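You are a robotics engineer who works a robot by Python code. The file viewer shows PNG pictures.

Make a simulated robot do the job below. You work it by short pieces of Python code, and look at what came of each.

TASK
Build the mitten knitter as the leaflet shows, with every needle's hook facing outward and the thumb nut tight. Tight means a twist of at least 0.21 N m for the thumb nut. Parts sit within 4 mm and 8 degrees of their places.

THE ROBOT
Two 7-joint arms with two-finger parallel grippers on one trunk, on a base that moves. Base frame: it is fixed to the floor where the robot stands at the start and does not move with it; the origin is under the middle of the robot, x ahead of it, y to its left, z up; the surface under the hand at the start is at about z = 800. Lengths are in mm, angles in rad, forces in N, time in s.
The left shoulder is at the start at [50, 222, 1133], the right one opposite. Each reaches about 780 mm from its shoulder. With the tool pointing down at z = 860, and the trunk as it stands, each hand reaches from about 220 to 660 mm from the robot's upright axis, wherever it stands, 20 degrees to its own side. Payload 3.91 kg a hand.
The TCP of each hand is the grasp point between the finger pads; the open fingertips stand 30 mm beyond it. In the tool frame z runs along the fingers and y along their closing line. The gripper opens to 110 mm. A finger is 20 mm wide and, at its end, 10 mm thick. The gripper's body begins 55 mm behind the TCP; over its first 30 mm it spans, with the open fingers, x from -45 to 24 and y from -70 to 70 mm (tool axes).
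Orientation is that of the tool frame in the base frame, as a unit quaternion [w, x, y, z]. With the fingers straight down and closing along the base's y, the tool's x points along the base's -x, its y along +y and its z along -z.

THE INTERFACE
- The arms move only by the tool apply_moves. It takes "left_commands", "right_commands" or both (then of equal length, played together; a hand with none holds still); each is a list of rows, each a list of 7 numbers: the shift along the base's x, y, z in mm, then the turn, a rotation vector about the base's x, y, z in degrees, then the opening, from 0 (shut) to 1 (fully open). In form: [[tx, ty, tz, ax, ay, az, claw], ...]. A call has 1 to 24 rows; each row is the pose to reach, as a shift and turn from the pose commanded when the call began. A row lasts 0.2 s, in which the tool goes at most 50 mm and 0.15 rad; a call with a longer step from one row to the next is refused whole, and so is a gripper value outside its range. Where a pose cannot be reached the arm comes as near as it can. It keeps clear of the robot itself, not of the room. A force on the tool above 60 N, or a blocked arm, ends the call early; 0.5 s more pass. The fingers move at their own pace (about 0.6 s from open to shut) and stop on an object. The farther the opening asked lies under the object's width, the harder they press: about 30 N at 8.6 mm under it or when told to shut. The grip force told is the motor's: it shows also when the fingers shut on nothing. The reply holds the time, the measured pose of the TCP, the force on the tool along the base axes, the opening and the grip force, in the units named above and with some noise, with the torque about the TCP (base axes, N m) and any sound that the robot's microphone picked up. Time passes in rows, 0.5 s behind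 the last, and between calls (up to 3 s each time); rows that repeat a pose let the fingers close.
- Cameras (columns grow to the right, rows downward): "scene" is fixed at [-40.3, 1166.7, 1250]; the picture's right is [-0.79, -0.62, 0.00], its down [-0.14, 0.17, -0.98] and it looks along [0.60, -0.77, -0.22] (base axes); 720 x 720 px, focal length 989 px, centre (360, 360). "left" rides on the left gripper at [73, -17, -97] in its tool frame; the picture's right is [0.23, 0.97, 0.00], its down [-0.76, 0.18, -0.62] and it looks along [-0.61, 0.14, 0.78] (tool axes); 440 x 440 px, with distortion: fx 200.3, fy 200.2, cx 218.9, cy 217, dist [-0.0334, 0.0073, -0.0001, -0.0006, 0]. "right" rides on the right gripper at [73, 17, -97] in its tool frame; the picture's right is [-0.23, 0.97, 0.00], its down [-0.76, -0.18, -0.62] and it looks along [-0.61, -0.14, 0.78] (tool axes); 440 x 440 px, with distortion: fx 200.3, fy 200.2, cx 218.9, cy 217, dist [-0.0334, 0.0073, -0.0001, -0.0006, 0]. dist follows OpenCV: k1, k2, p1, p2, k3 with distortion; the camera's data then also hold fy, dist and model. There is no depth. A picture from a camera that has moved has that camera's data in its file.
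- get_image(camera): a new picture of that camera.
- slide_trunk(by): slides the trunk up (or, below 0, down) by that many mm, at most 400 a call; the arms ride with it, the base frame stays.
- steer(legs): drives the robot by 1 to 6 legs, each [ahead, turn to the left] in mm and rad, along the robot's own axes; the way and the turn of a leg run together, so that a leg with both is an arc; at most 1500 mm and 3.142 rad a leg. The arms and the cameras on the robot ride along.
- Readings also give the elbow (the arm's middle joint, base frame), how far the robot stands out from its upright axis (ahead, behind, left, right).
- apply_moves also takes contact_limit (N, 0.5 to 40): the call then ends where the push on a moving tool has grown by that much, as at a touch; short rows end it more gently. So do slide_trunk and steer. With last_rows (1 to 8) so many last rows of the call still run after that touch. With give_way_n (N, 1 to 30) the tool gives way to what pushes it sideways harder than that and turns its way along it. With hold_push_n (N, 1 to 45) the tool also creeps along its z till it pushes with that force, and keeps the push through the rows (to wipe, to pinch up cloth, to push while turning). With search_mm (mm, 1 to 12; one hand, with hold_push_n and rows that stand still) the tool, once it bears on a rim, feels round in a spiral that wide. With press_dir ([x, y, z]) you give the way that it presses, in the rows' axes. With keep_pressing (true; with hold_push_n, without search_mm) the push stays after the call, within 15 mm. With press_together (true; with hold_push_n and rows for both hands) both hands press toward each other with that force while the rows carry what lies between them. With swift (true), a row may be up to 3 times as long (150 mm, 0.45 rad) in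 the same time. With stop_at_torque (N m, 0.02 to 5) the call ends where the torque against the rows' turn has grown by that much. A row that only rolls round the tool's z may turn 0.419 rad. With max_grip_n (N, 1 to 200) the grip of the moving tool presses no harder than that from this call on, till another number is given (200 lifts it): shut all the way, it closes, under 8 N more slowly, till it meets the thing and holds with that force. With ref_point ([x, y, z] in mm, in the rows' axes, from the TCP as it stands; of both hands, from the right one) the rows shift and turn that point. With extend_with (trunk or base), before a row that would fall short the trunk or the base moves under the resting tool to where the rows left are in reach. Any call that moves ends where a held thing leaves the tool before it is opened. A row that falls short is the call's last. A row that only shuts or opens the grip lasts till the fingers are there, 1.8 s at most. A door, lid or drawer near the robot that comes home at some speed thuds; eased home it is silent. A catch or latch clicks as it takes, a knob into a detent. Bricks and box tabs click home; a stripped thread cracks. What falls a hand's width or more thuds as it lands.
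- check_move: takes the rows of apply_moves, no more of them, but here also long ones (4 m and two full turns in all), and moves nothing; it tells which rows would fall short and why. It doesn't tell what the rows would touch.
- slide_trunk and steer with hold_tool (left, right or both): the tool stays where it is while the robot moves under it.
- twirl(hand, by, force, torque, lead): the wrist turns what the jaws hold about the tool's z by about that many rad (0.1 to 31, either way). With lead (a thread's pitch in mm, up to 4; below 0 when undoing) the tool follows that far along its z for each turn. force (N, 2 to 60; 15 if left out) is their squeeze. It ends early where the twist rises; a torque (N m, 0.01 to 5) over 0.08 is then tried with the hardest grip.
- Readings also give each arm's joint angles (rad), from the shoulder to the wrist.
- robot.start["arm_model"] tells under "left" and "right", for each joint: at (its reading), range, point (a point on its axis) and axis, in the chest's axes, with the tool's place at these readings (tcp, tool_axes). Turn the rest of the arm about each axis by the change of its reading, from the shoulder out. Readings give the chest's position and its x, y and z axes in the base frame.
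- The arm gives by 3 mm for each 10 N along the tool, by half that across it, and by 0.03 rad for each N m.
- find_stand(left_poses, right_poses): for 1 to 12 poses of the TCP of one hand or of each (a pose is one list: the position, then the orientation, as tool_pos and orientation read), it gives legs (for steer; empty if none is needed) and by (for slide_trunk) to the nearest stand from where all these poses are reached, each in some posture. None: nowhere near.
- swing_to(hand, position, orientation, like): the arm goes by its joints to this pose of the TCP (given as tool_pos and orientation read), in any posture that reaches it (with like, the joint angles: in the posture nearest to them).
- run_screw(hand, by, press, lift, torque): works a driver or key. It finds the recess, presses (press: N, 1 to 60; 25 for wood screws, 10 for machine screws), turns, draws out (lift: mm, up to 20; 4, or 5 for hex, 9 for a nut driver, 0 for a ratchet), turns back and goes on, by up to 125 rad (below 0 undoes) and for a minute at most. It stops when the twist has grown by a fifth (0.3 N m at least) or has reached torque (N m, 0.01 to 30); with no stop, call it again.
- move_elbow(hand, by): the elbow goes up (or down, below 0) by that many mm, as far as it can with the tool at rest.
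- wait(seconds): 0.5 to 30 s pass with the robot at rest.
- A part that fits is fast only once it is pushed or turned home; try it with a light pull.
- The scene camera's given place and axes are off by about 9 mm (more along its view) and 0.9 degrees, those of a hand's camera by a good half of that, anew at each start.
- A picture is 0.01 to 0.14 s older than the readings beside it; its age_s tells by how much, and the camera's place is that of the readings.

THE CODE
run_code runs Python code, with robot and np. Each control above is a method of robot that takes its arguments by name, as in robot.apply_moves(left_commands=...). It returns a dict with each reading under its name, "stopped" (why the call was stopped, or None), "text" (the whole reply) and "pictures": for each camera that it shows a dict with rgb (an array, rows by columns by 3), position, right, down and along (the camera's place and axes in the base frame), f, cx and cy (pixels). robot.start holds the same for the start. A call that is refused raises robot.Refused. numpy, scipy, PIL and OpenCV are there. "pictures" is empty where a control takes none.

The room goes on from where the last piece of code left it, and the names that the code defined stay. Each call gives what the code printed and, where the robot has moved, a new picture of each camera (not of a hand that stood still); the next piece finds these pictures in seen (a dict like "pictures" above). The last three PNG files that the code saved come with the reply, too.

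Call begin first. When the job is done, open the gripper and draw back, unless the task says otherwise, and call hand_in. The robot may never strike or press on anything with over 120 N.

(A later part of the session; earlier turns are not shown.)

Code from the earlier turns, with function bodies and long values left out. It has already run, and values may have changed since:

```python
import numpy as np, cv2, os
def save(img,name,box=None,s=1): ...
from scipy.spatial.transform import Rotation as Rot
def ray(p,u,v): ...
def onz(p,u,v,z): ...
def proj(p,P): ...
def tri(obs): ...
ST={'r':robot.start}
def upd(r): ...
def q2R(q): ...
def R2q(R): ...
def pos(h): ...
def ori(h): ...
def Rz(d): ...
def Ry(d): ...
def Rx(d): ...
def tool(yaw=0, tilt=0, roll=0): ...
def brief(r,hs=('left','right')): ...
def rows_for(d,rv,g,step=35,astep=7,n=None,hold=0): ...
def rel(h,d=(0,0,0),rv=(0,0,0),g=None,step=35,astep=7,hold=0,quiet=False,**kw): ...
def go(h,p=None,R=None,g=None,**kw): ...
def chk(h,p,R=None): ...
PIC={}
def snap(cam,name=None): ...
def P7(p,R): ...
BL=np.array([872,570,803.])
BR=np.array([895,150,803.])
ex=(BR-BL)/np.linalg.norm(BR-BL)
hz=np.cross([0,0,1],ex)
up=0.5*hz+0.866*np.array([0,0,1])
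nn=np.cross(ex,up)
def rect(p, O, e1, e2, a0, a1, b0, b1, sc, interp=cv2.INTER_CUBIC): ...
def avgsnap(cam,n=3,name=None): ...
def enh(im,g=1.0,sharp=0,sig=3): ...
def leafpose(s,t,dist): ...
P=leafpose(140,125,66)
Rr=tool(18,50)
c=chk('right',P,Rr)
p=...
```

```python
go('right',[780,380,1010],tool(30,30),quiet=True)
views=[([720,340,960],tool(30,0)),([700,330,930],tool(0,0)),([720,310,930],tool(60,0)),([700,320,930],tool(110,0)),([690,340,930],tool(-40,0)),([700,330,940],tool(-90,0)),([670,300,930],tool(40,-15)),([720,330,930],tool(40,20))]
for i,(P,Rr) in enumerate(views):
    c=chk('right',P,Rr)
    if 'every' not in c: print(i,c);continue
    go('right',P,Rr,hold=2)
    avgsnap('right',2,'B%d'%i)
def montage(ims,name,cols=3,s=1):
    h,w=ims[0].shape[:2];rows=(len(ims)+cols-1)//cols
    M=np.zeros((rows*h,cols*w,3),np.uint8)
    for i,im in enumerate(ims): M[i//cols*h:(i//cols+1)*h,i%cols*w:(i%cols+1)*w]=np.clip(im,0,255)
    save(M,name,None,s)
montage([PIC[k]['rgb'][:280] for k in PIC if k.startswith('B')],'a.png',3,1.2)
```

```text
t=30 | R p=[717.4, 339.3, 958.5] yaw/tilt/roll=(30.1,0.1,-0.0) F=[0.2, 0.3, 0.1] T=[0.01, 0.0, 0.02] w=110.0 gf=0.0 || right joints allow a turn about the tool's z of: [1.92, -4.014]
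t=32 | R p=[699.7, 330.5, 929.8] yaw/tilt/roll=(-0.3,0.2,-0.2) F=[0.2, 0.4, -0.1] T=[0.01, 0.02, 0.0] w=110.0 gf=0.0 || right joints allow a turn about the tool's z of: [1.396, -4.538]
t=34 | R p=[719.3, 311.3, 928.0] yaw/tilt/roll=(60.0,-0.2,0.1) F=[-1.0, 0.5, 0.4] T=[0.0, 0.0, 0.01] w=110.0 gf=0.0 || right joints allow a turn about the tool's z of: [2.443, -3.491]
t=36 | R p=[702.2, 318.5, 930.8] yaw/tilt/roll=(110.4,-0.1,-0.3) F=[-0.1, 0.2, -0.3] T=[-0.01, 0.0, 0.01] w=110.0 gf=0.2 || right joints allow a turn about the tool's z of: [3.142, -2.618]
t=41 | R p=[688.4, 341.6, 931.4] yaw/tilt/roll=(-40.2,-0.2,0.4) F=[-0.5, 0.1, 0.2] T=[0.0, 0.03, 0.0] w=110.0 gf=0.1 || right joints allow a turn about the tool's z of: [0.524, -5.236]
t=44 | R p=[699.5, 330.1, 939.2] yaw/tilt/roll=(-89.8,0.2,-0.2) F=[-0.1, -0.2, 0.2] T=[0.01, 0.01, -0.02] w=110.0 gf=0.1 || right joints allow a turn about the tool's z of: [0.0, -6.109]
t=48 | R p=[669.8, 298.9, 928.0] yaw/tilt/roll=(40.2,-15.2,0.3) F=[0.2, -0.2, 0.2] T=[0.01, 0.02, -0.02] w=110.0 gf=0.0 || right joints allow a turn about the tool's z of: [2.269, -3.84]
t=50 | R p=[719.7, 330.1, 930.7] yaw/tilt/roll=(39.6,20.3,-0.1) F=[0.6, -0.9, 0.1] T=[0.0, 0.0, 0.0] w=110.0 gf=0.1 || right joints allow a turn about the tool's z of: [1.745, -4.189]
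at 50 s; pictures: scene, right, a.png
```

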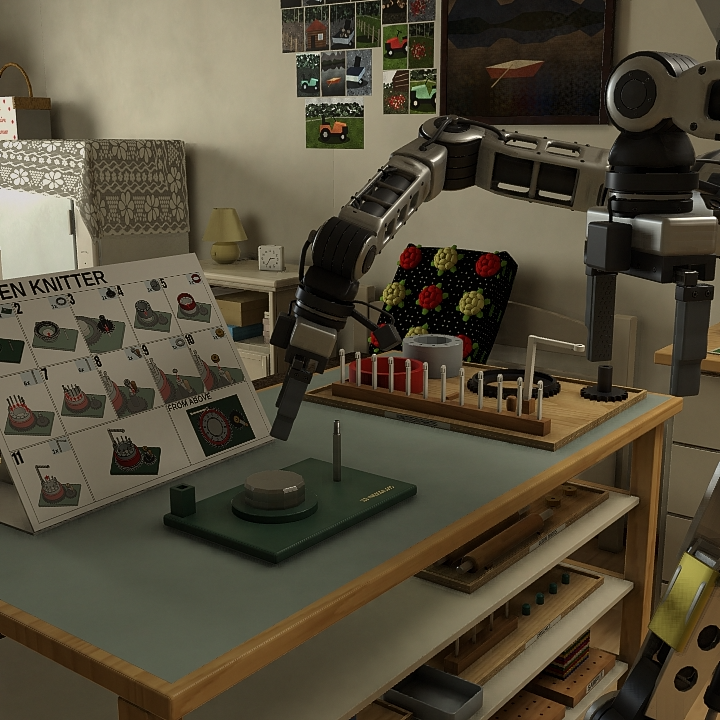

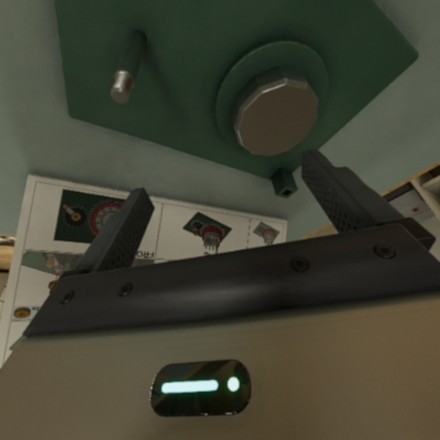

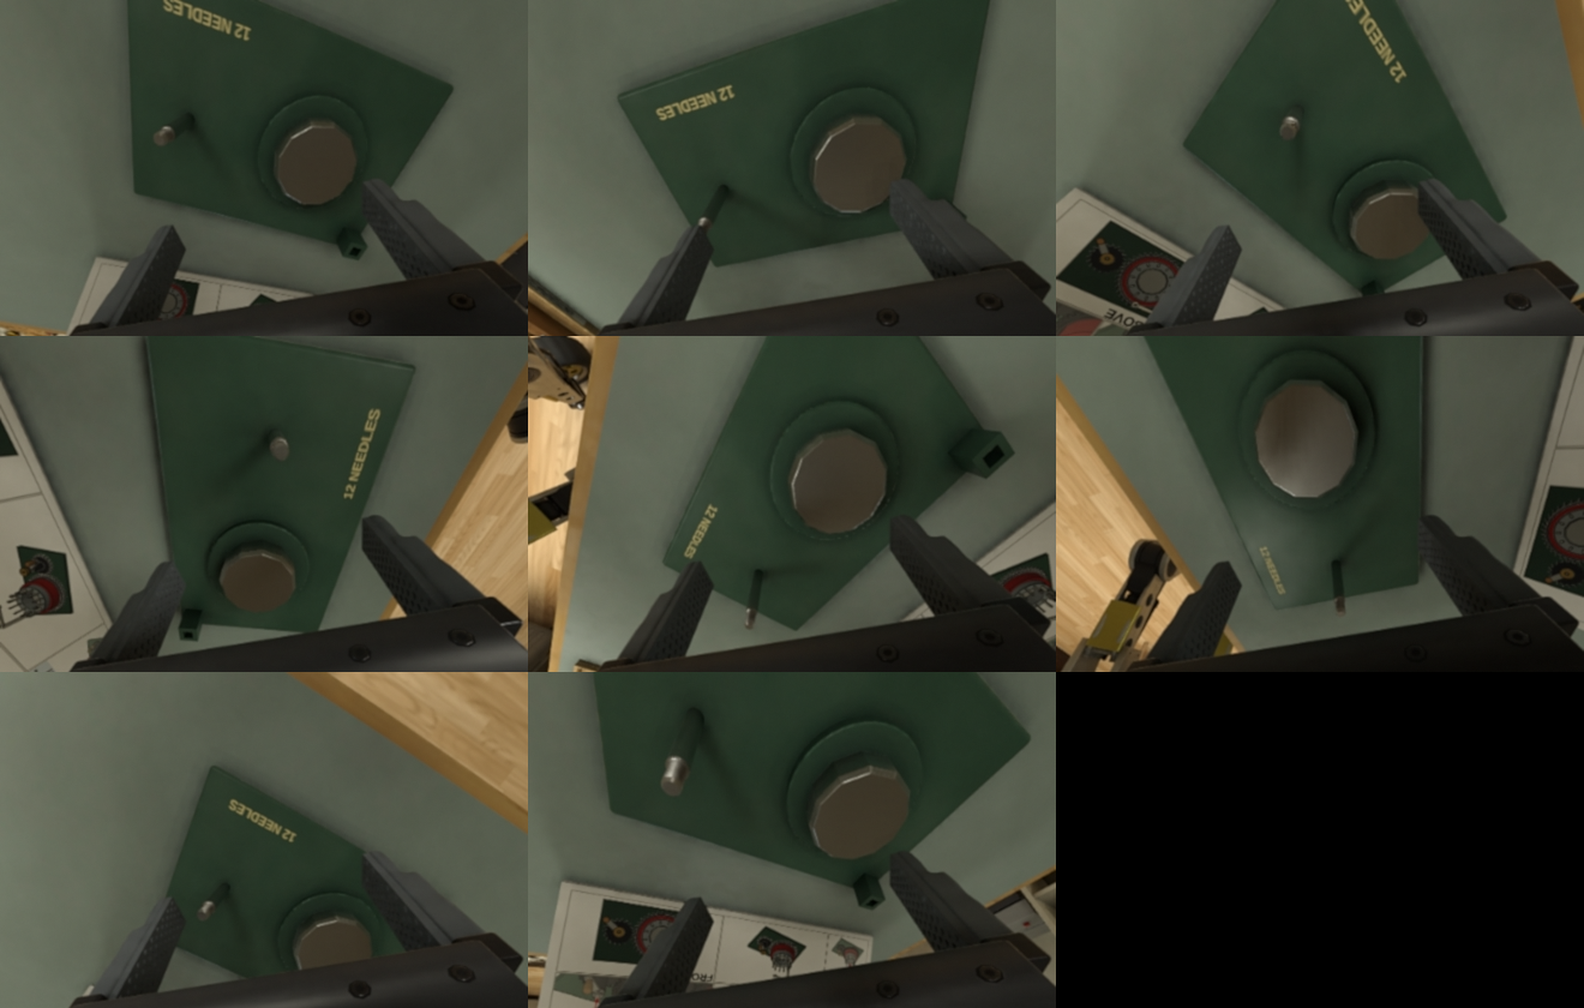

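```python
for k in ['B0','B1','B2','B3','B4','B5','B6']:
    pass
T=onz(PIC['B1'],139,85,812);print(T)
views=[([640,270,925],tool(40,0)),([640,280,925],tool(-30,0)),([640,270,925],tool(-80,0)),([630,250,925],tool(100,0)),([630,260,925],tool(160,0)),([620,220,930],tool(130,15)),([600,200,900],tool(60,0)),([600,200,920],tool(60,25)),([620,260,1000],tool(60,0)),([620,260,1000],tool(0,-10)),([600,250,900],tool(0,0,15)),([600,250,900],tool(20,0,-15))]
for i,(P,Rr) in enumerate(views):
    c=chk('right',P,Rr)
    if 'every' not in c: print(i,c);continue
    go('right',P,Rr,hold=2,quiet=True)
    avgsnap('right',2,'C%d'%i)
montage([PIC[k]['rgb'][:280] for k in PIC if k.startswith('C')],'a.png',3,1.0)
brief(ST['r'])
```

```text
[626.44 274.06 812.  ]
2 right hand would fall short: row 1 (row 1: joint 3, 7 at its end (1 is at the shoulder); short by 3.0 mm and 0.122 rad; another posture of the arm reaches the last pose; with extend_with the robot looks for a place from which the rows are in reach)
t=72 | L p=[259.0, 419.0, 1078.9] yaw/tilt/roll=(55.9,-0.1,-0.1) F=[0.2, -1.2, 0.5] T=[-0.01, 0.02, 0.01] w=110.0 gf=0.1 | R p=[597.1, 249.9, 900.3] yaw/tilt/roll=(20.0,-0.2,-15.0) F=[0.8, 0.5, -0.7] T=[0.02, 0.02, 0.0] w=110.0 gf=0.2 || right joints allow a turn about the tool's z of: [1.396, -4.712]
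at 72 s; pictures: scene, right, a.png
```

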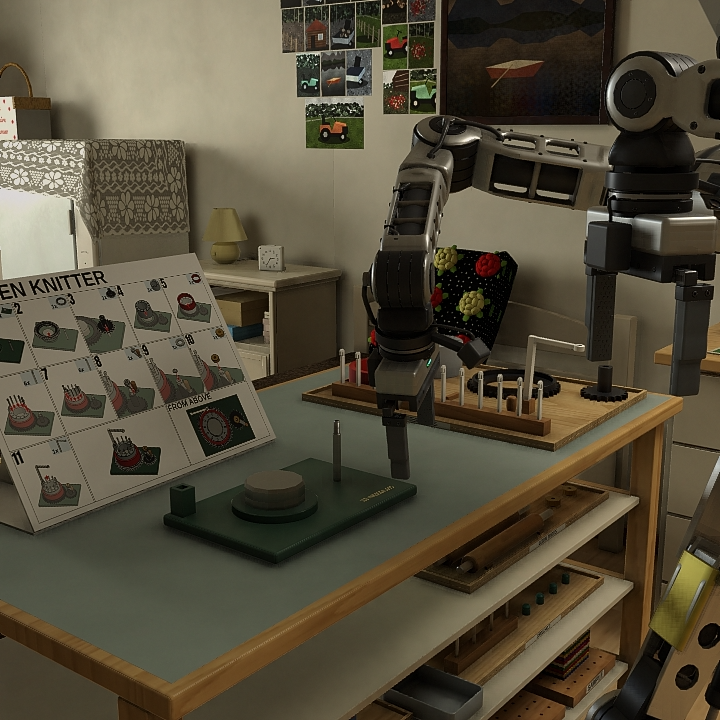

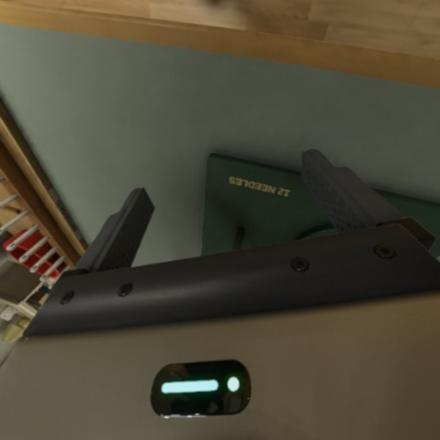

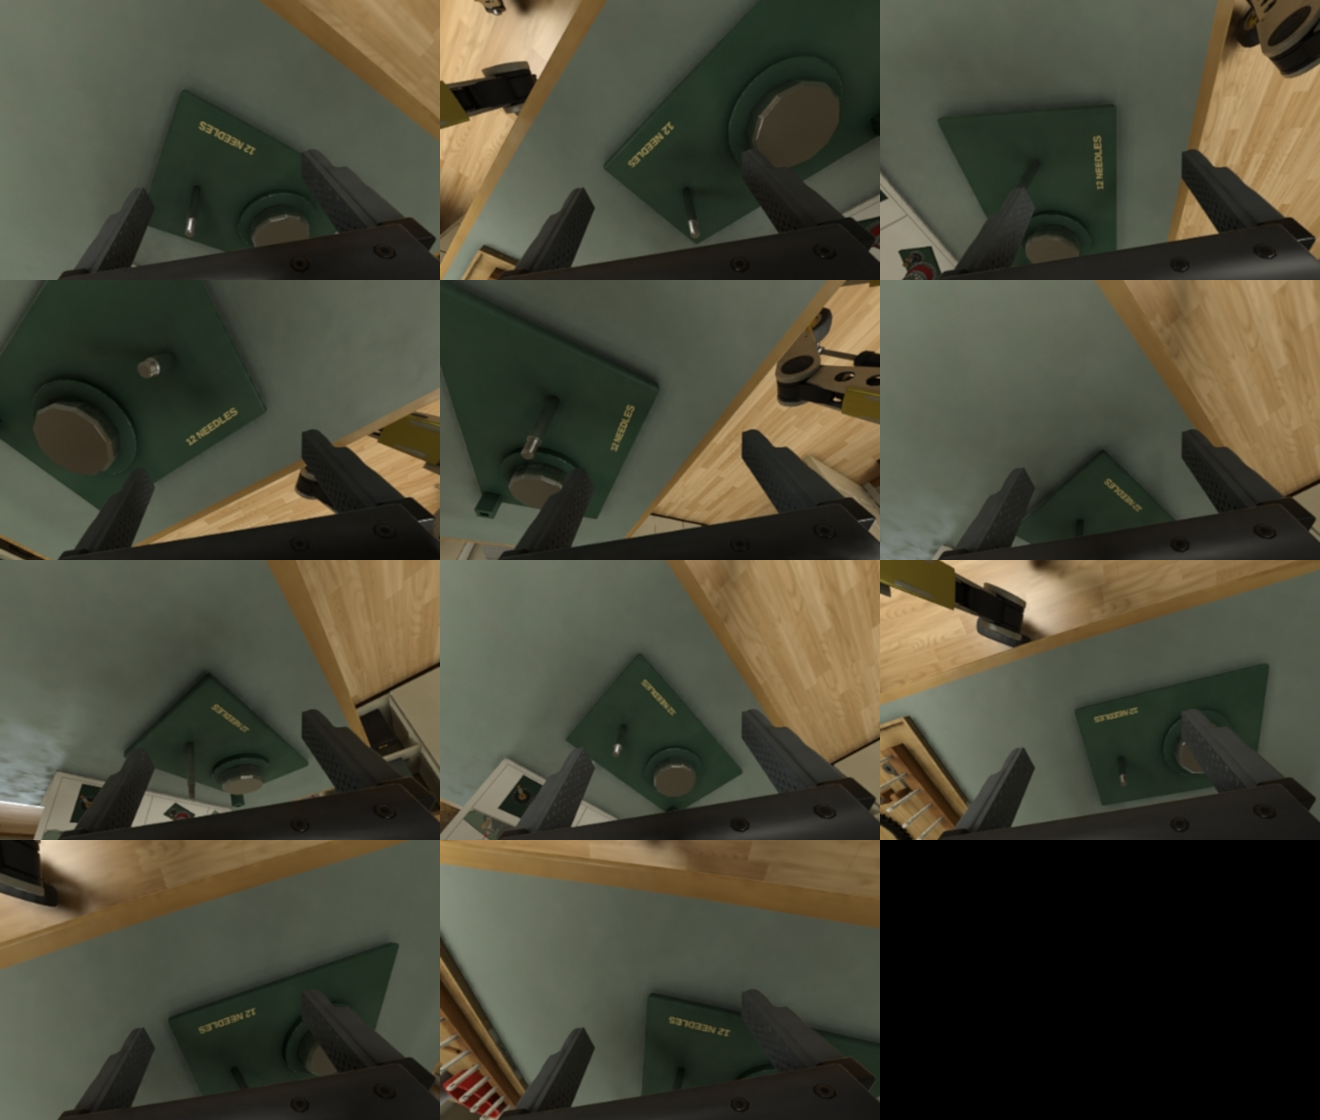

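```python
from scipy.optimize import least_squares
CAL={'right':np.zeros(6),'left':np.zeros(6)}
def cal(p,c=None,h='right'):
    c=CAL[h] if c is None else c
    q=dict(p);M=np.stack([p['right'],p['down'],p['along']],1)
    M=Rot.from_matrix(M).as_matrix()
    q['position']=np.array(p['position'])+M@c[:3]
    M2=M@Rot.from_rotvec(np.radians(c[3:6])).as_matrix()
    q['right'],q['down'],q['along']=M2[:,0],M2[:,1],M2[:,2]
    return q
def top(p,cx,cy,z,half,sc,hy=None):
    # top view: picture up = +x, picture right = -y
    hy=hy or half
    return rect(p,[cx,cy,z],[0,-1,0],[1,0,0],-hy,hy,-half,half,sc)
def top2w(u,v,cx,cy,z,half,sc,hy=None):
    hy=hy or half
    return np.array([cx+half-v/sc,cy+hy-u/sc,z])
def subpix(res):
    _,mx,_,(x,y)=cv2.minMaxLoc(res)
    dx=dy=0
    if 0<x<res.shape[1]-1: a,b,c=res[y,x-1:x+2];dx=0.5*(a-c)/(a-2*b+c)
    if 0<y<res.shape[0]-1: a,b,c=res[y-1:y+2,x];dy=0.5*(a-c)/(a-2*b+c)
    return x+dx,y+dy,mx
def gray(im): return np.asarray(im,np.float32)[...,0]
keys=[k for k in PIC if k[0] in 'BC' and k not in('B0','B7')]
Tc=np.array([626.4,274.,812.]);c=np.zeros(6);zt=812
for it in range(4):
    ref=cal(PIC['C1'],c)
    if it==0:
        im=gray(top(ref,626,274,zt,20,4,45));m=im>im.mean()+2*im.std();vv,uu=np.nonzero(m);Tc=top2w(uu.mean(),vv.mean(),626,274,zt,20,4,45)
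        refuv=[proj(ref,Tc+[0,dy,0])[0] for dy in(-17,17)]
    pts=[onz(ref,u,v,zt) for u,v in refuv]
    obs=[]
    for j,P in enumerate(pts):
        tm=gray(top(ref,P[0],P[1],zt,8,4,18))
        for k in keys:
            q=cal(PIC[k],c);m=12 if it==0 else 4
            im=gray(top(q,P[0],P[1],zt,8+m,4,18+m))
            x,y,mx=subpix(cv2.matchTemplate(im,tm,cv2.TM_CCOEFF_NORMED))
            W=P+np.array([-(y/4-m),-(x/4-m),0]);uv=proj(q,W)[0]
            if mx>0.7 and uv[1]>8: obs.append((k,j,uv,mx))
    def res(x):
        return np.concatenate([proj(cal(PIC[k],x[:6]),[x[6+2*j],x[7+2*j],x[10]])[0]-uv for k,j,uv,mx in obs])
    s=least_squares(res,np.r_[c,pts[0][:2],pts[1][:2],zt],loss='soft_l1',f_scale=0.5)
    c=s.x[:6];zt=s.x[10];r=res(s.x)
    print(it,len(obs),s.x,'rms',np.sqrt(np.mean(r**2)))
J=s.jac;print('sd',np.sqrt(np.diag(np.linalg.inv(J.T@J))*np.mean(r**2)))
for o,e in zip(obs,r.reshape(-1,2)): print(o[0],o[1],o[2],round(o[3],2),e)
```

```text
0 34 [ -4.03   4.86   2.64  -0.25   0.48   0.61 633.09 254.27 633.18 287.4  816.48] rms 1.2751786196809591
1 33 [ -3.3    4.81   2.85  -0.24   0.29   0.64 633.04 254.22 633.21 287.45 816.45] rms 0.5053999101860225
2 33 [ -3.29   4.82   2.85  -0.24   0.29   0.64 633.04 254.22 633.21 287.45 816.46] rms 0.5059741276608198
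3 33 [ -3.29   4.83   2.85  -0.24   0.29   0.64 633.04 254.22 633.21 287.45 816.46] rms 0.5059595638541063
sd [1.11 1.13 0.84 0.26 0.26 0.16 0.21 0.21 0.21 0.2  0.72]
B1 0 [120.22  91.18] 0.98 [0.22 1.15]
B3 0 [307.27  78.76] 0.98 [ 0.36 -0.37]
B4 0 [136.4  175.56] 0.98 [-1.47 -0.04]
B5 0 [184.91 206.85] 0.97 [-0.27 -0.14]
B6 0 [202.91 115.03] 0.99 [-0.39 -0.11]
C0 0 [211.55 129.86] 0.99 [0.1  0.76]
C1 0 [197.3  157.05] 1.0 [-0.22 -0.37]
C3 0 [217.54 148.21] 0.99 [ 0.09 -0.93]
C4 0 [224.79 137.29] 0.99 [-0.17  0.33]
C5 0 [186.78 136.11] 0.99 [-0.14 -0.3 ]
C6 0 [233.54 206.51] 0.99 [-0.33 -0.77]
C7 0 [221.42 151.31] 0.98 [0.5  0.37]
C8 0 [209.85 127.99] 0.98 [-0.04  0.22]
C9 0 [223.   157.31] 0.97 [0.52 0.04]
C10 0 [210.64 185.93] 0.99 [0.25 0.29]
C11 0 [241.06 181.79] 0.98 [ 0.59 -0.23]
B1 1 [154.25  80.51] 0.98 [0.27 1.28]
B2 1 [277.79  49.17] 0.98 [0.53 0.88]
B3 1 [294.15 118.97] 0.99 [ 0.44 -0.67]
B4 1 [148.4  153.03] 0.99 [-1.46 -0.15]
B5 1 [176.15 185.95] 0.94 [-0.24 -0.11]
B6 1 [232.02 131.33] 0.99 [-0.44 -0.12]
C0 1 [241.   145.13] 0.99 [-0.16  0.65]
C1 1 [220.13 135.13] 1.0 [-0.36 -0.34]
C3 1 [219.08 177.18] 0.98 [ 0.13 -0.92]
C4 1 [198.26 154.95] 0.99 [-0.07  0.34]
C5 1 [176.77 160.32] 0.97 [-0.26 -0.08]
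C6 1 [251.78 222.89] 0.96 [-0.42 -0.71]
C7 1 [239.31 164.9 ] 0.95 [0.23 0.34]
C8 1 [226.39 145.86] 0.96 [-0.08  0.19]
C9 1 [246.18 151.96] 0.95 [0.32 0.06]
C10 1 [241.18 175.38] 0.99 [-0.04  0.35]
C11 1 [273.58 189.55] 0.99 [ 0.25 -0.46]
at 72 s; pictures: none, as the robot has not moved
```

```python
CAL['right']=c.copy()
P=np.array([633,271,816.5]);tm=None
for i in range(8):
    r=upd(robot.wait(seconds=0.5));p=snap('right')
    if tm is None: p0=p;tm=gray(p['rgb'])[170:205,220:300]
    x,y,mx=subpix(cv2.matchTemplate(gray(p['rgb'])[160:215,210:310],tm,cv2.TM_CCOEFF_NORMED))
    print(r['right_tool_pos'],r['right_orientation'],p['position'],np.round(p['along']*1e4),np.round(p['right']*1e4),round(x-10,2),round(y-10,2),r['right_wrist_force'],r['chest position'])
print(r['text'])
```

```text
[597.1, 250.0, 900.2] [0.021, -0.171, 0.977, -0.129] [515.2 264.1 990.5] [ 6849. -1096. -7203.] [-1085.  9623. -2494.] 0.0 -0.0 [0.7, -0.2, 0.4] [216.5, -0.3, 1162.3]
[597.1, 250.0, 900.3] [0.021, -0.171, 0.977, -0.129] [515.3 264.1 990.6] [ 6848. -1095. -7204.] [-1082.  9624. -2491.] 0.02 -0.09 [0.3, -0.1, 0.1] [216.5, -0.3, 1162.3]
[597.1, 250.0, 900.3] [0.021, -0.171, 0.977, -0.129] [515.3 264.1 990.6] [ 6848. -1096. -7204.] [-1082.  9625. -2491.] 0.04 -0.1 [-0.3, 0.3, 0.4] [216.5, -0.3, 1162.3]
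[597.1, 250.0, 900.3] [0.021, -0.171, 0.977, -0.129] [515.3 264.1 990.6] [ 6848. -1096. -7204.] [-1082.  9624. -2491.] 0.03 -0.07 [1.1, -0.7, 0.5] [216.5, -0.3, 1162.3]
[597.1, 250.1, 900.3] [0.021, -0.171, 0.977, -0.129] [515.3 264.1 990.6] [ 6848. -1095. -7204.] [-1083.  9624. -2491.] 0.01 -0.06 [0.6, 0.3, -0.1] [216.5, -0.3, 1162.3]
[597.1, 250.1, 900.3] [0.021, -0.171, 0.977, -0.129] [515.3 264.1 990.6] [ 6848. -1095. -7204.] [-1083.  9624. -2492.] -0.01 -0.04 [-0.5, 0.1, -0.4] [216.5, -0.3, 1162.3]
[597.1, 250.0, 900.3] [0.021, -0.171, 0.977, -0.129] [515.3 264.1 990.6] [ 6848. -1095. -7204.] [-1083.  9624. -2492.] -0.0 -0.04 [0.5, -1.8, -0.4] [216.5, -0.3, 1162.3]
[597.1, 250.1, 900.3] [0.021, -0.171, 0.977, -0.129] [515.3 264.1 990.6] [ 6848. -1095. -7204.] [-1083.  9624. -2491.] 0.01 -0.06 [0.4, -0.9, -0.9] [216.5, -0.3, 1162.3]
time_s: 76.5
left_tool_pos: [258.9, 419.2, 1078.8]
left_orientation: [0.0, -0.469, 0.883, -0.002]
left_wrist_force: [0.0, 0.1, -0.2]
left_mean force: [0.12, -0.51, -0.16]
left_torque: [0.0, 0.01, -0.02]
left_gripper_width: 110.0
left_gripper_force: 0.1
left_joint angles: [2.0, 0.934, -1.702, 2.049, -1.244, 1.644, -2.032]
left_elbow: [-28.9, 440.7, 1238.5]
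right_tool_pos: [597.1, 250.1, 900.3]
right_orientation: [0.021, -0.171, 0.977, -0.129]
right_wrist_force: [0.4, -0.9, -0.9]
right_mean force: [0.27, -0.28, -0.28]
right_torque: [0.04, 0.01, -0.01]
right_gripper_width: 110.0
right_gripper_force: 0.1
right_joint angles: [1.792, 0.52, -2.133, 1.7, 1.763, -1.361, 1.702]
right_elbow: [688.0, 61.8, 1209.9]
trunk travel left (down, up): [-404.0, 78.0]
robot x, y, heading: [215.6, -2.2, 0.973]
stands out: [500.0, 293.0, 512.0, 427.0]
chest position: [216.5, -0.3, 1162.3]
chest axes: [[0.5619, 0.8272, 0.0], [-0.8272, 0.5619, 0.0], [0.0, 0.0, 1.0]]
at 76 s; pictures: scene
```

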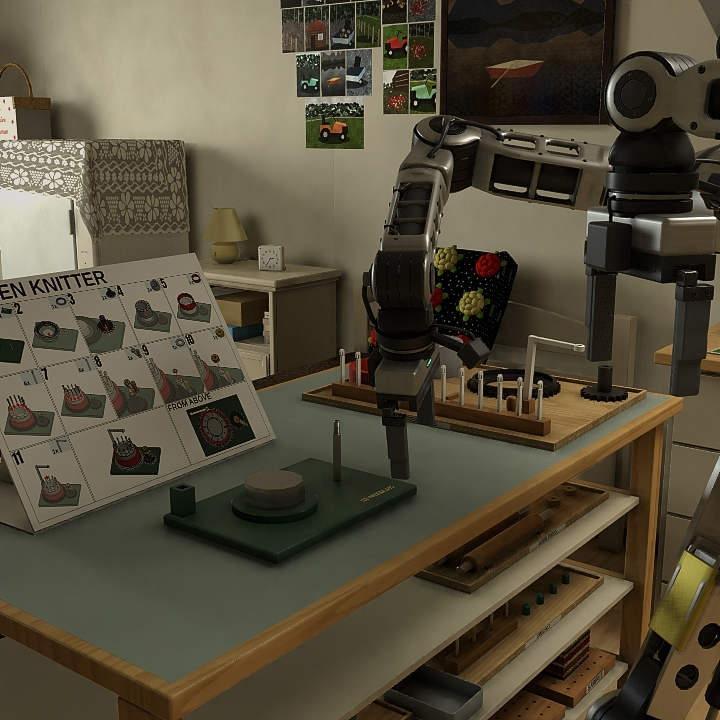

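```python
go('right',[620,200,1030],tool(0,0),quiet=True)
views=[([680,-150,1030],tool(0,0)),([720,-290,1010],tool(0,0)),([820,-200,1010],tool(0,0)),([880,-200,1000],tool(-10,10)),([800,-200,1010],tool(60,0)),([760,-200,1020],tool(-70,0)),([700,-200,1020],tool(-120,0))]
for i,(P,Rr) in enumerate(views):
    c=chk('right',P,Rr)
    if 'every' not in c: print(i,c);continue
    go('right',P,Rr,hold=2)
    avgsnap('right',2,'T%d'%i)
montage([PIC[k]['rgb'][:280] for k in PIC if k.startswith('T')],'a.png',3,1.2)
```

```text
t=81 | R p=[680.3, -147.4, 1027.5] yaw/tilt/roll=(-0.1,0.1,0.1) F=[-0.5, 0.2, 0.0] T=[-0.02, -0.01, -0.02] w=110.0 gf=0.1 || right joints allow a turn about the tool's z of: [1.92, -4.014]
t=82 | R p=[720.6, -289.8, 1009.7] yaw/tilt/roll=(-0.1,0.1,0.2) F=[0.2, 0.2, -0.4] T=[-0.01, 0.02, 0.04] w=110.0 gf=0.0 || right joints allow a turn about the tool's z of: [2.618, -3.316]
t=84 | R p=[819.3, -201.2, 1005.9] yaw/tilt/roll=(0.2,-0.6,-0.2) F=[0.2, 0.2, 0.2] T=[0.01, 0.02, 0.04] w=110.0 gf=0.1 || right joints allow a turn about the tool's z of: [2.269, -3.491]
t=85 | R p=[880.0, -200.0, 1003.9] yaw/tilt/roll=(-9.8,10.1,0.1) F=[0.2, -0.1, 0.5] T=[0.02, 0.0, 0.02] w=110.0 gf=0.0 || right joints allow a turn about the tool's z of: [2.269, -3.665]
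t=88 | R p=[799.7, -200.5, 1010.1] yaw/tilt/roll=(59.8,0.1,-0.2) F=[0.1, -0.1, 0.4] T=[0.01, -0.02, 0.0] w=110.0 gf=0.0 || right joints allow a turn about the tool's z of: [3.316, -2.443]
t=92 | R p=[761.8, -198.9, 1021.2] yaw/tilt/roll=(-70.2,0.3,0.0) F=[-0.3, 0.3, 0.0] T=[0.0, 0.01, -0.01] w=110.0 gf=0.0 || right joints allow a turn about the tool's z of: [1.047, -4.887]
t=94 | R p=[699.7, -199.3, 1018.9] yaw/tilt/roll=(-120.1,-0.3,0.0) F=[1.0, 0.0, 0.1] T=[0.01, 0.02, -0.02] w=110.0 gf=0.1 || right joints allow a turn about the tool's z of: [0.175, -5.76]
at 94 s; pictures: scene, right, a.png
```

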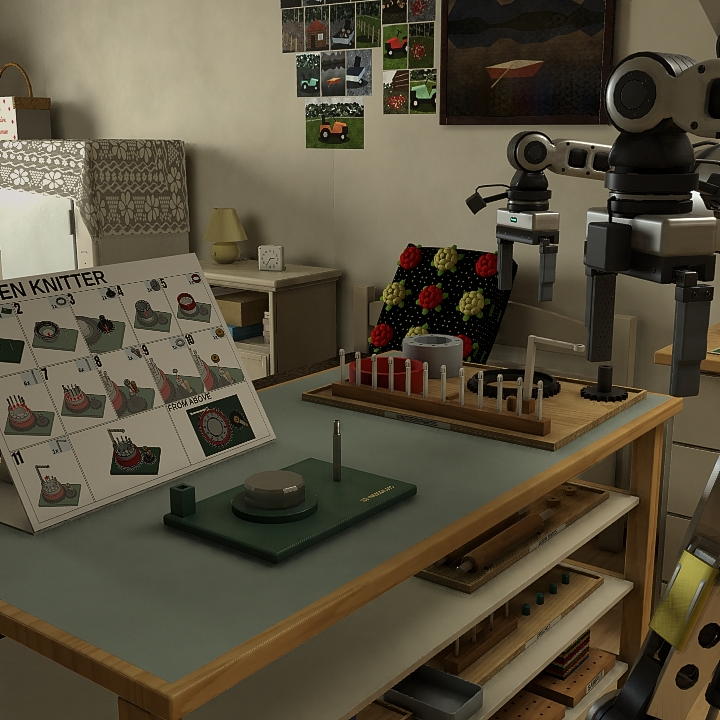

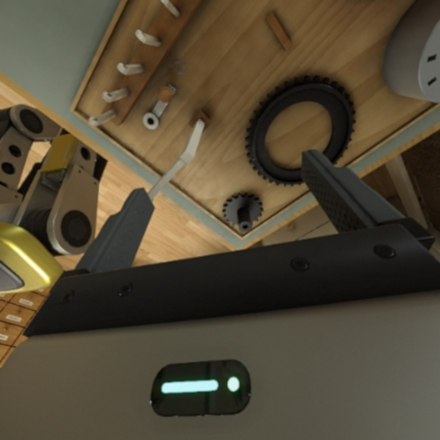

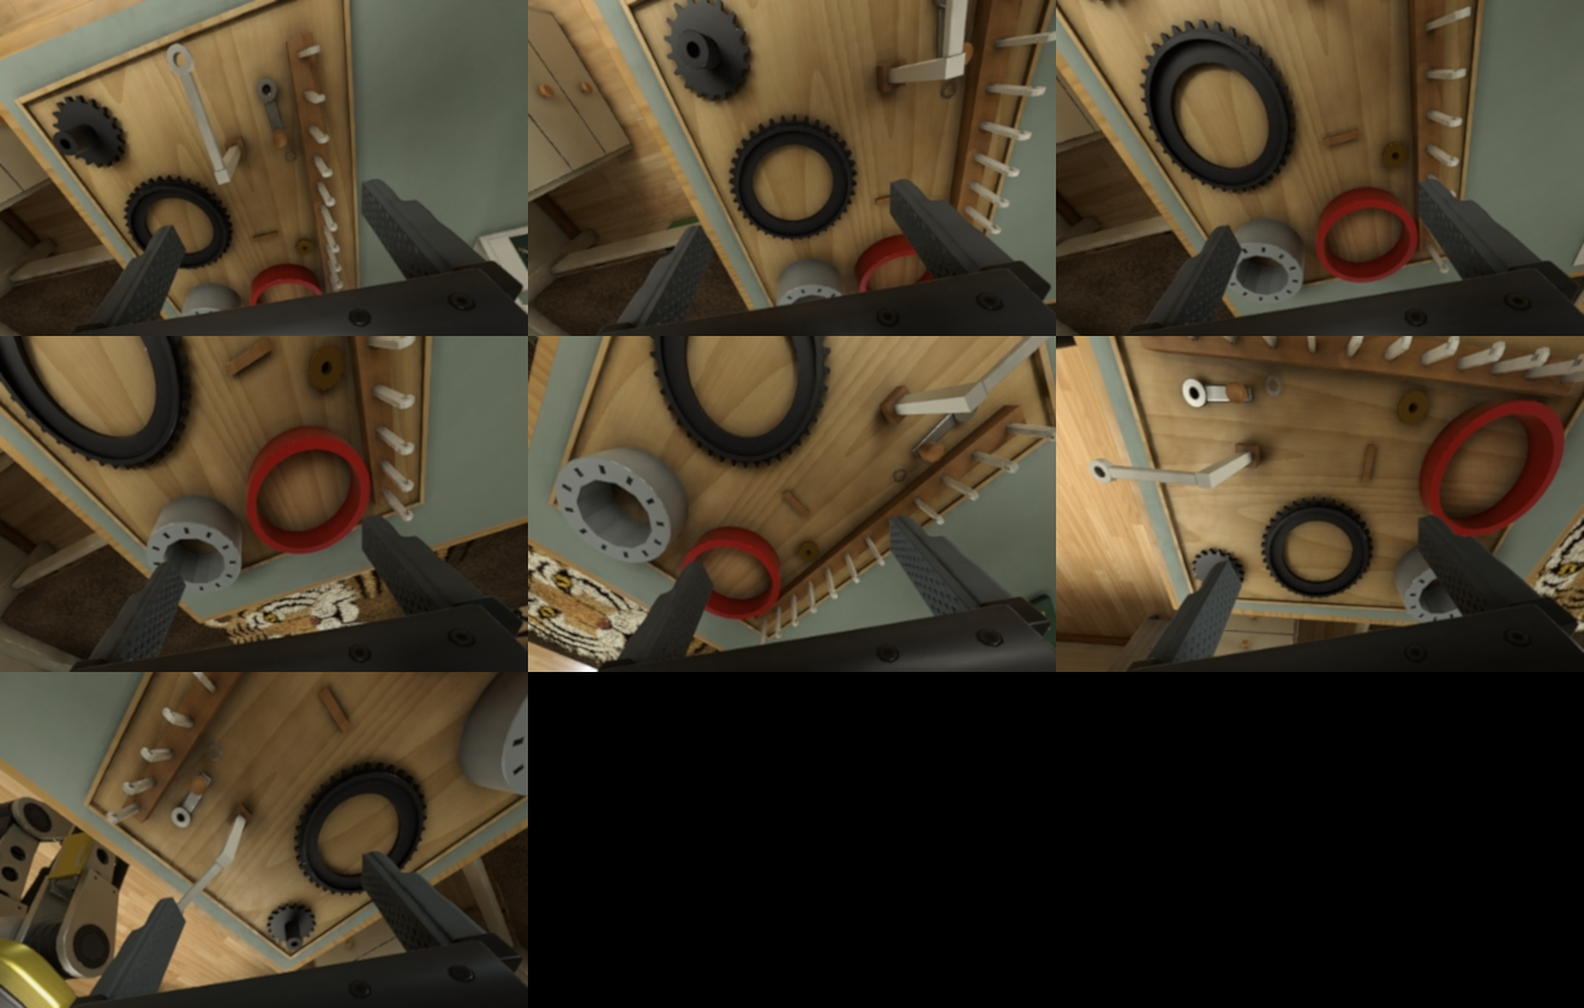

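```python
def grid(im,cx,cy,half,sc,hy=None,step=50):
    hy=hy or half
    im=np.ascontiguousarray(im)
    for x in np.arange(np.ceil((cx-half)/step)*step,cx+half,step):
        v=int(round((cx+half-x)*sc));cv2.line(im,(0,v),(12,v),(0,255,255),1);cv2.putText(im,'%d'%x,(14,v+4),0,0.45,(0,255,255),1)
        for y in np.arange(np.ceil((cy-hy)/step)*step,cy+hy,step):
            u=int(round((cy+hy-y)*sc));cv2.drawMarker(im,(u,v),(0,255,255),0,5,1)
    for y in np.arange(np.ceil((cy-hy)/step)*step,cy+hy,step):
        u=int(round((cy+hy-y)*sc));cv2.line(im,(u,0),(u,12),(0,255,255),1);cv2.putText(im,'%d'%y,(u-15,26),0,0.45,(0,255,255),1)
    return im
def tv(k,cx,cy,z,half,sc,hy=None,step=50,g=0.75,h='right'):
    p=PIC[k] if isinstance(k,str) else k
    return grid(enh(top(cal(p,h=h),cx,cy,z,half,sc,hy),g),cx,cy,half,sc,hy,step)
def hp(im,s=6): 
    im=np.asarray(im,np.float32).mean(2);return im/(cv2.GaussianBlur(im,(0,0),s)+1)-1
for z in range(800,822,2):
    a=hp(top(cal(PIC['T2']),770,-180,z,35,2,30));b=hp(top(cal(PIC['T4']),770,-180,z,35,2,30));d=hp(top(cal(PIC['T5']),770,-180,z,35,2,30))
    print(z,np.corrcoef([a.ravel(),b.ravel(),d.ravel()])[[0,0,1],[1,2,2]])
montage([tv('T0',700,-210,810,160,2.2,180),tv('T1',700,-210,810,160,2.2,180),tv('T2',850,-210,810,160,2.2,180),tv('T5',750,-210,810,160,2.2,180)],'a.png',2)
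```

```text
800 [0.77 0.88 0.86]
802 [0.87 0.78 0.86]
804 [0.89 0.63 0.6 ]
806 [0.83 0.45 0.2 ]
808 [ 0.68  0.26 -0.14]
810 [ 0.51  0.08 -0.32]
812 [ 0.35 -0.07 -0.38]
814 [ 0.2  -0.17 -0.36]
816 [ 0.07 -0.24 -0.3 ]
818 [-0.02 -0.26 -0.21]
820 [-0.09 -0.25 -0.08]
at 94 s; pictures: a.png
```

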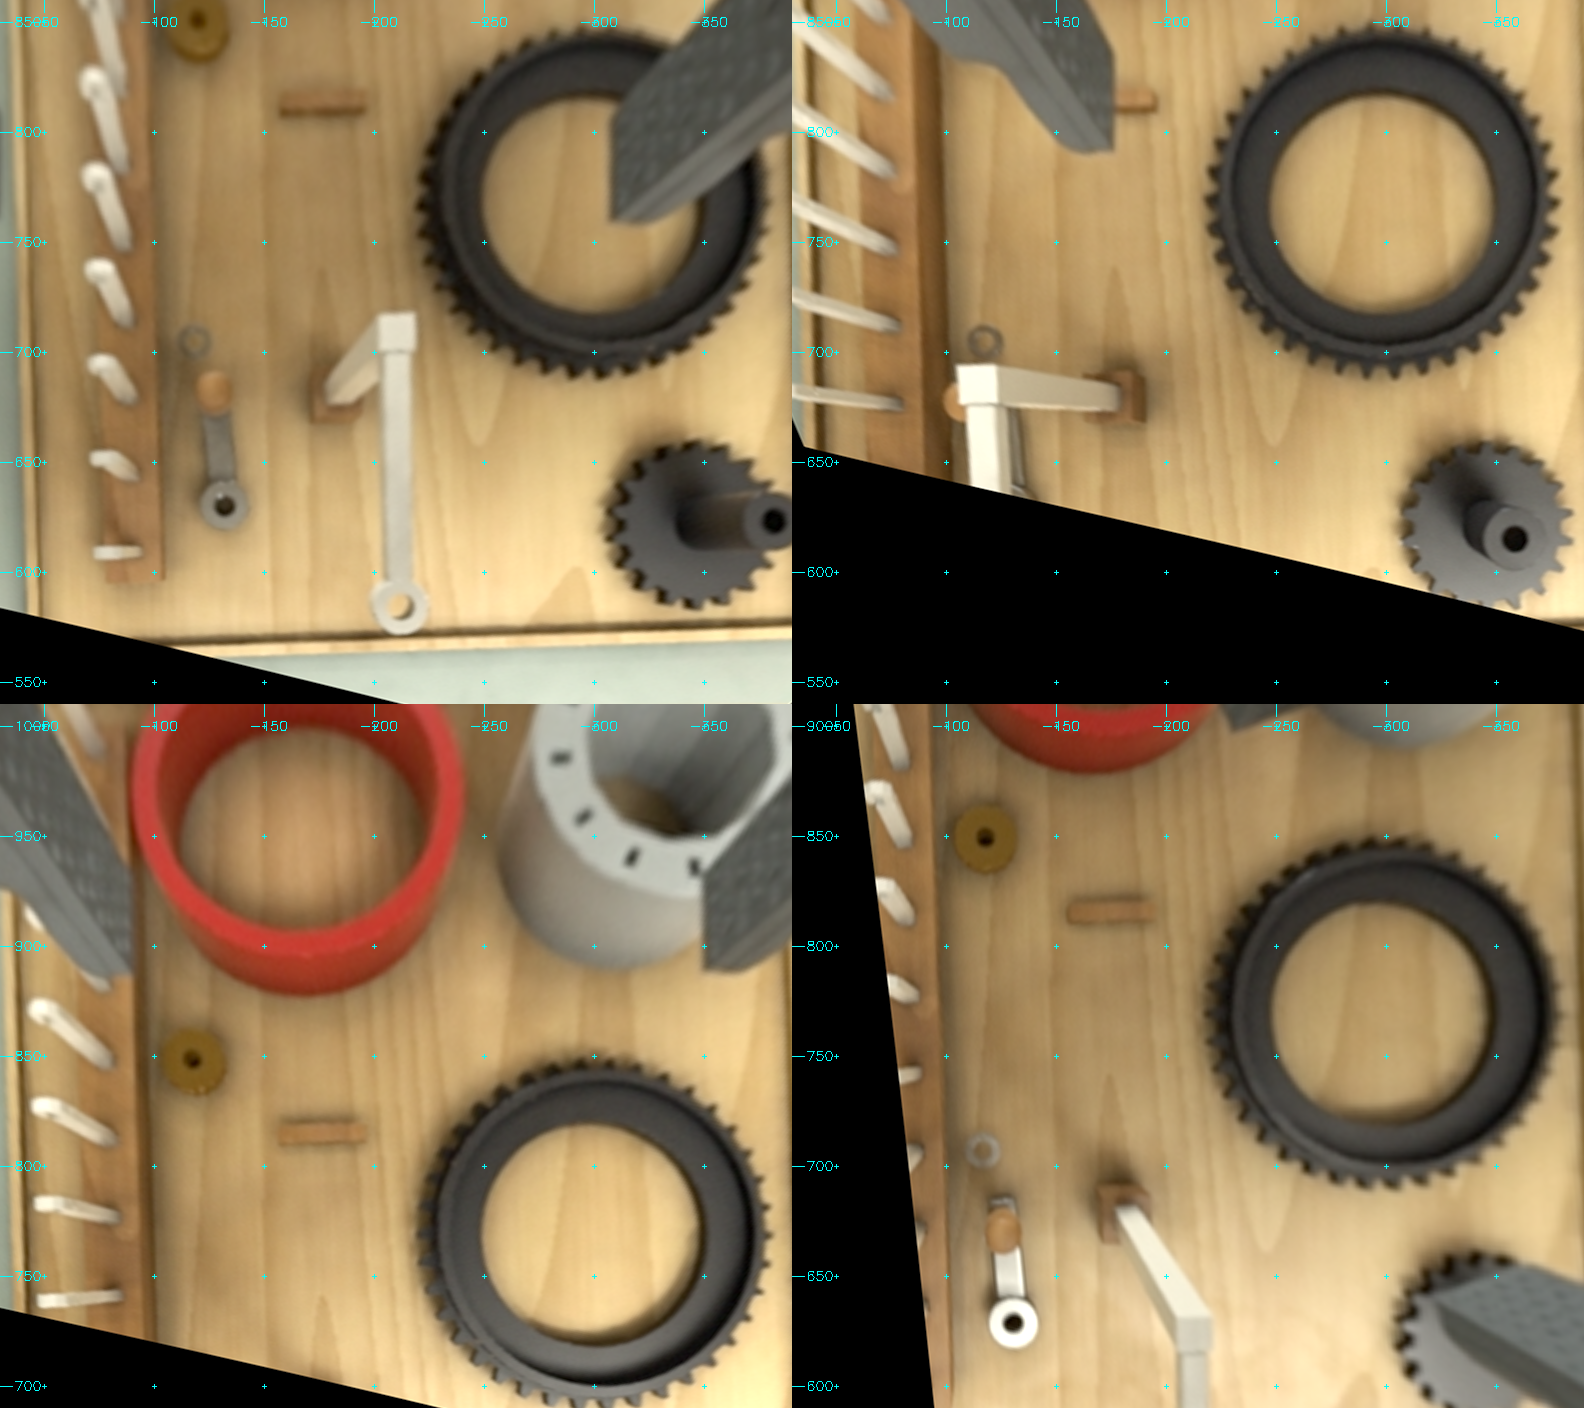

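```python
def mforce(h='right',s=0.6):
    r=upd(robot.wait(seconds=s));return np.array(r[h+'_mean force'])
def touch(h,d,lim=3,step=2.0,quiet=False,**kw):
    return rel(h,d,step=step,contact_limit=lim,quiet=quiet,**kw)
go('right',[770,-170,1020],tool(0,0),g=0,quiet=True)
go('right',[770,-170,850],quiet=True)
touch('right',[0,0,-25],step=1.5);print('tray',pos('right'),mforce(),pos('right'),ST['r']['right_gripper_width'])
rel('right',[0,0,10],quiet=True)
go('right',[770,-170,1000],quiet=True)
go('right',[700,100,1000],quiet=True)
go('right',[700,100,845],quiet=True)
touch('right',[0,0,-25],step=1.5);print('table',pos('right'),mforce(),pos('right'))
rel('right',[0,0,80],quiet=True)
go('right',[650,240,900],quiet=True)
go('right',[650,240,860],quiet=True)
touch('right',[0,0,-25],step=1.5);print('base',pos('right'),mforce(),pos('right'))
rel('right',[0,0,80],quiet=True)
```

```text
t=103 | R p=[767.4, -171.0, 835.3] yaw/tilt/roll=(0.2,-0.3,-0.1) F=[-0.1, 0.1, -0.1] T=[0.02, 0.03, 0.0] w=0.0 gf=21.7 STOPPED: stopped in row 12 (right hand): the force on the tool changed by as much as was asked; the commanded pose now lies on the row's line, as far along as the tool got || right joints allow a turn about the tool's z of: [2.269, -3.665] / stopped in row 12 (right hand): the force on the tool changed by as much as was asked; the commanded pose now lies on the row's line, as far along as the tool got
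tray [ 767.4 -171.   835.3] [0.16 0.32 0.25] [ 767.5 -171.   835.4] 0.0
t=112 | R p=[703.2, 97.3, 829.8] yaw/tilt/roll=(0.2,-0.2,-0.1) F=[-0.4, -0.9, 0.9] T=[-0.01, -0.02, -0.04] w=0.0 gf=21.8 STOPPED: stopped in row 10 (right hand): the force on the tool changed by as much as was asked; the commanded pose now lies on the row's line, as far along as the tool got || right joints allow a turn about the tool's z of: [1.222, -4.538] / stopped in row 10 (right hand): the force on the tool changed by as much as was asked; the commanded pose now lies on the row's line, as far along as the tool got
table [703.2  97.3 829.8] [-0.19 -0.18  0.62] [703.2  97.4 829.9]
t=119 | R p=[649.2, 239.7, 846.1] yaw/tilt/roll=(0.3,-0.1,-0.1) F=[0.7, -0.6, 1.0] T=[-0.04, 0.02, -0.01] w=0.0 gf=21.7 STOPPED: stopped in row 14 (right hand): the force on the tool changed by as much as was asked; the commanded pose now lies on the row's line, as far along as the tool got || right joints allow a turn about the tool's z of: [1.222, -4.887] / stopped in row 14 (right hand): the force on the tool changed by as much as was asked; the commanded pose now lies on the row's line, as far along as the tool got
base [649.2 239.7 846.1] [-0.32  0.03 -0.02] [648.7 239.7 845.4]
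at 121 s; pictures: scene, right
```

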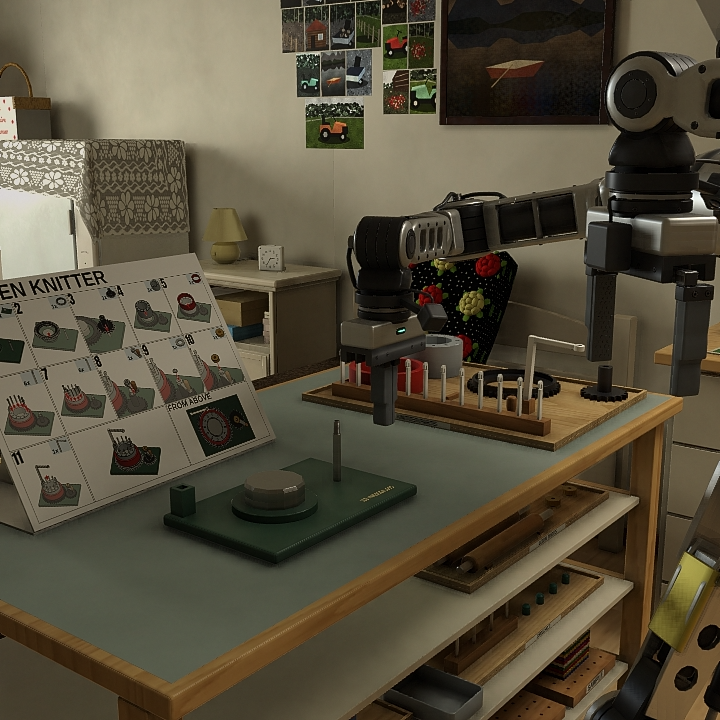

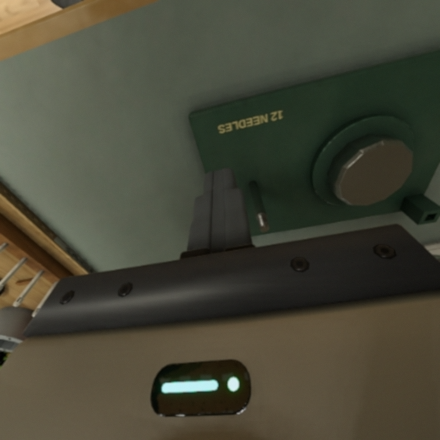

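```python
def snap(cam,name=None):
    r=robot.get_image(camera=cam); p=r['pictures'][cam]
    if cam!='scene': p['tp']=pos(cam);p['tR']=ori(cam);p['rd']=ST['r']
    if name: PIC[name]=p
    return p
# gripper mask (right camera, open fingers)
def gmask():
    m=np.ones((440,440),np.uint8)
    cv2.fillPoly(m,[np.array([(0,440),(0,320),(58,265),(100,220),(135,180),(152,182),(160,208),(140,260),(325,228),(296,180),(298,145),(322,144),(358,162),(410,212),(440,215),(440,440)])],0)
    m[:4]=0;m[:,:4]=0;m[:,-4:]=0
    return m
GM=gmask()
def vis(p,P,r,e1,e2):
    Q=np.array([P+a*r*np.array(e1)+b*r*np.array(e2) for a in(-1,0,1) for b in(-1,0,1)])
    if ((Q-p['position'])@p['along']).min()<20: return False
    uv=np.round(proj(p,Q)).astype(int)
    if uv.min()<0 or uv.max()>439: return False
    return GM[uv[:,1],uv[:,0]].all()
def track(keys,P,e1,e2,c,half=10,m=5,sc=3,thr=0.85):
    ks=[k for k in keys if vis(cal(PIC[k],c),P,half,e1,e2)]
    if len(ks)<2: return []
    ks.sort(key=lambda k:np.linalg.norm(PIC[k]['position']-P))
    ref=cal(PIC[ks[0]],c)
    f=lambda p,hh:cv2.GaussianBlur(np.asarray(rect(p,P,e1,e2,-hh,hh,-hh,hh,sc),np.float32).mean(2),(0,0),1.5)
    tm=f(ref,half);out=[(ks[0],proj(ref,P)[0])]
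    for k in ks[1:]:
        q=cal(PIC[k],c);rs=cv2.matchTemplate(f(q,half+m),tm,cv2.TM_CCOEFF_NORMED);x,y,mx=subpix(rs)
        if mx>thr and 1<x<2*m*sc-1 and 1<y<2*m*sc-1:
            out.append((k,proj(q,P+(x/sc-m)*np.array(e1)-(y/sc-m)*np.array(e2))[0]))
    return out if len(out)>1 else []
tracks=[]
c=CAL['right']
E1,E2=np.array([0,-1.,0]),np.array([1.,0,0])
for P in ([633.04,254.22,816],[633.21,287.45,816]):
    tracks.append((np.array(P,float),816,track([k for k in PIC if k[0] in 'BC'],np.array(P,float),E1,E2,c,half=11,thr=.8)))
TK=[k for k in PIC if k[0]=='T']
for P in ([706,-118,807],[815,-160,811],[815,-193,811],[849,-118,815],[629,-130,814]):
    tracks.append((np.array(P,float),None,track(TK,np.array(P,float),E1,E2,c,half=11,thr=.7)))
LK=['lf1','lfa','lfb','lfc','lfd','B7','B2','B3']
im=cal(PIC['lf1'],c)
for s_ in np.arange(30,400,38.):
    for t_ in np.arange(30,280,38.):
        P=BL+s_*ex+t_*up
        ks=[k for k in LK if vis(cal(PIC[k],c),P,12,ex,up)]
        if len(ks)<2: continue
        g=np.asarray(rect(cal(PIC[ks[0]],c),P,ex,up,-10,10,-10,10,2),np.float32).mean(2)
        gx,gy=np.gradient(cv2.GaussianBlur(g,(0,0),1));ev=np.linalg.eigvalsh(np.cov([gx.ravel(),gy.ravel()]))
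        if ev[0]<2: continue
        t=track(LK,P,ex,up,c,half=11,m=7)
        if t: tracks.append((P,None,t))
tracks=[t for t in tracks if t[2]]
print(len(tracks),sum(len(t[2]) for t in tracks))
def ba(tracks,c0,intr=False):
    n=len(tracks)
    def mk(k,x):
        q=cal(PIC[k],x[:6])
        if intr: q['f']=q['f']+x[6];q['fy']=q['fy']+x[6];q['cx']=q['cx']+x[7];q['cy']=q['cy']+x[8]
        return q
    allk=sorted({k for t in tracks for k,_ in t[2]})
    idx={k:[(j,uv) for j,t in enumerate(tracks) for kk,uv in t[2] if kk==k] for k in allk}
    def res(x,det=False):
        X=x[9:].reshape(-1,3);o={}
        for k in allk: o[k]=proj(mk(k,x),X[[j for j,_ in idx[k]]])-np.array([uv for _,uv in idx[k]])
        if det: return o
        return np.concatenate([v.ravel()*min(1,(4/len(v))**.5) for v in o.values()]+[[(X[j,2]-t[1])*3 for j,t in enumerate(tracks) if t[1]],x[6:9]*0.01])
    s=least_squares(res,np.r_[c0,0,0,0,np.concatenate([t[0] for t in tracks])],loss='soft_l1',f_scale=0.7)
    o=res(s.x,True);print(s.x[:9],'rms',np.sqrt(np.mean(np.concatenate(list(o.values()))**2)))
    return s,o
s,o=ba(tracks,c);print(s.x[9:].reshape(-1,3)[:7])
for k,v in o.items(): print(k,len(v),v.mean(0),v.std(0))
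s2,o2=ba(tracks,c,True)
```

```text
27 101
[-2.53  3.35  3.34 -0.52  0.17  0.47  0.    0.    0.  ] rms 0.5807280512649635
[[ 633.19  254.48  816.01]
 [ 632.3   287.48  816.01]
 [ 706.32 -119.07  801.01]
 [ 816.2  -159.63  803.87]
 [ 816.38 -192.76  805.2 ]
 [ 849.63 -117.93  815.98]
 [ 629.58 -129.9   812.94]]
B1 2 [0.02 0.9 ] [0.02 0.12]
B2 1 [0.85 0.69] [0. 0.]
B3 4 [ 0.3  -0.22] [0.4  0.23]
B4 1 [-1.65 -0.33] [0. 0.]
B5 2 [-0.42 -0.39] [0.03 0.04]
B6 2 [-0.38 -0.05] [0.05 0.06]
B7 1 [0.29 0.35] [0. 0.]
C0 2 [-0.04  0.76] [0.14 0.01]
C1 2 [-0.35 -0.46] [0.08 0.07]
C10 2 [-0.11  0.45] [0.13 0.06]
C11 2 [ 0.45 -0.1 ] [0.21 0.06]
C3 2 [ 0.02 -0.84] [0.   0.02]
C4 2 [-0.32  0.4 ] [0.04 0.05]
C5 2 [-0.41 -0.3 ] [0.07 0.07]
C6 2 [-0.52 -0.57] [0.12 0.01]
C7 2 [0.34 0.19] [0.1  0.02]
C8 2 [ 0.06 -0.09] [0.01 0.04]
C9 2 [ 0.56 -0.13] [0.04 0.03]
T0 3 [ 0.88 -0.17] [0.72 0.06]
T1 1 [ 0.47 -1.74] [0. 0.]
T2 3 [-0.18 -0.31] [0.22 0.13]
T3 2 [1.07 0.06] [0.02 0.02]
T4 4 [-0.35  0.33] [0.38 0.4 ]
T5 5 [-0.16  1.26] [0.61 1.11]
T6 3 [ 0.29 -0.12] [0.91 0.14]
lf1 8 [-0.5  -0.62] [0.46 0.52]
lfa 10 [0.29 0.03] [0.39 0.12]
lfb 8 [ 0.12 -0.01] [0.14 0.1 ]
lfc 9 [-0.17  0.01] [0.23 0.24]
lfd 10 [-0.03  0.52] [0.22 0.69]
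[-1.76  5.34 -1.02 -1.41  0.72  0.56  1.96  2.88  4.75] rms 0.5311236473726527
at 121 s; pictures: none, as the robot has not moved
```

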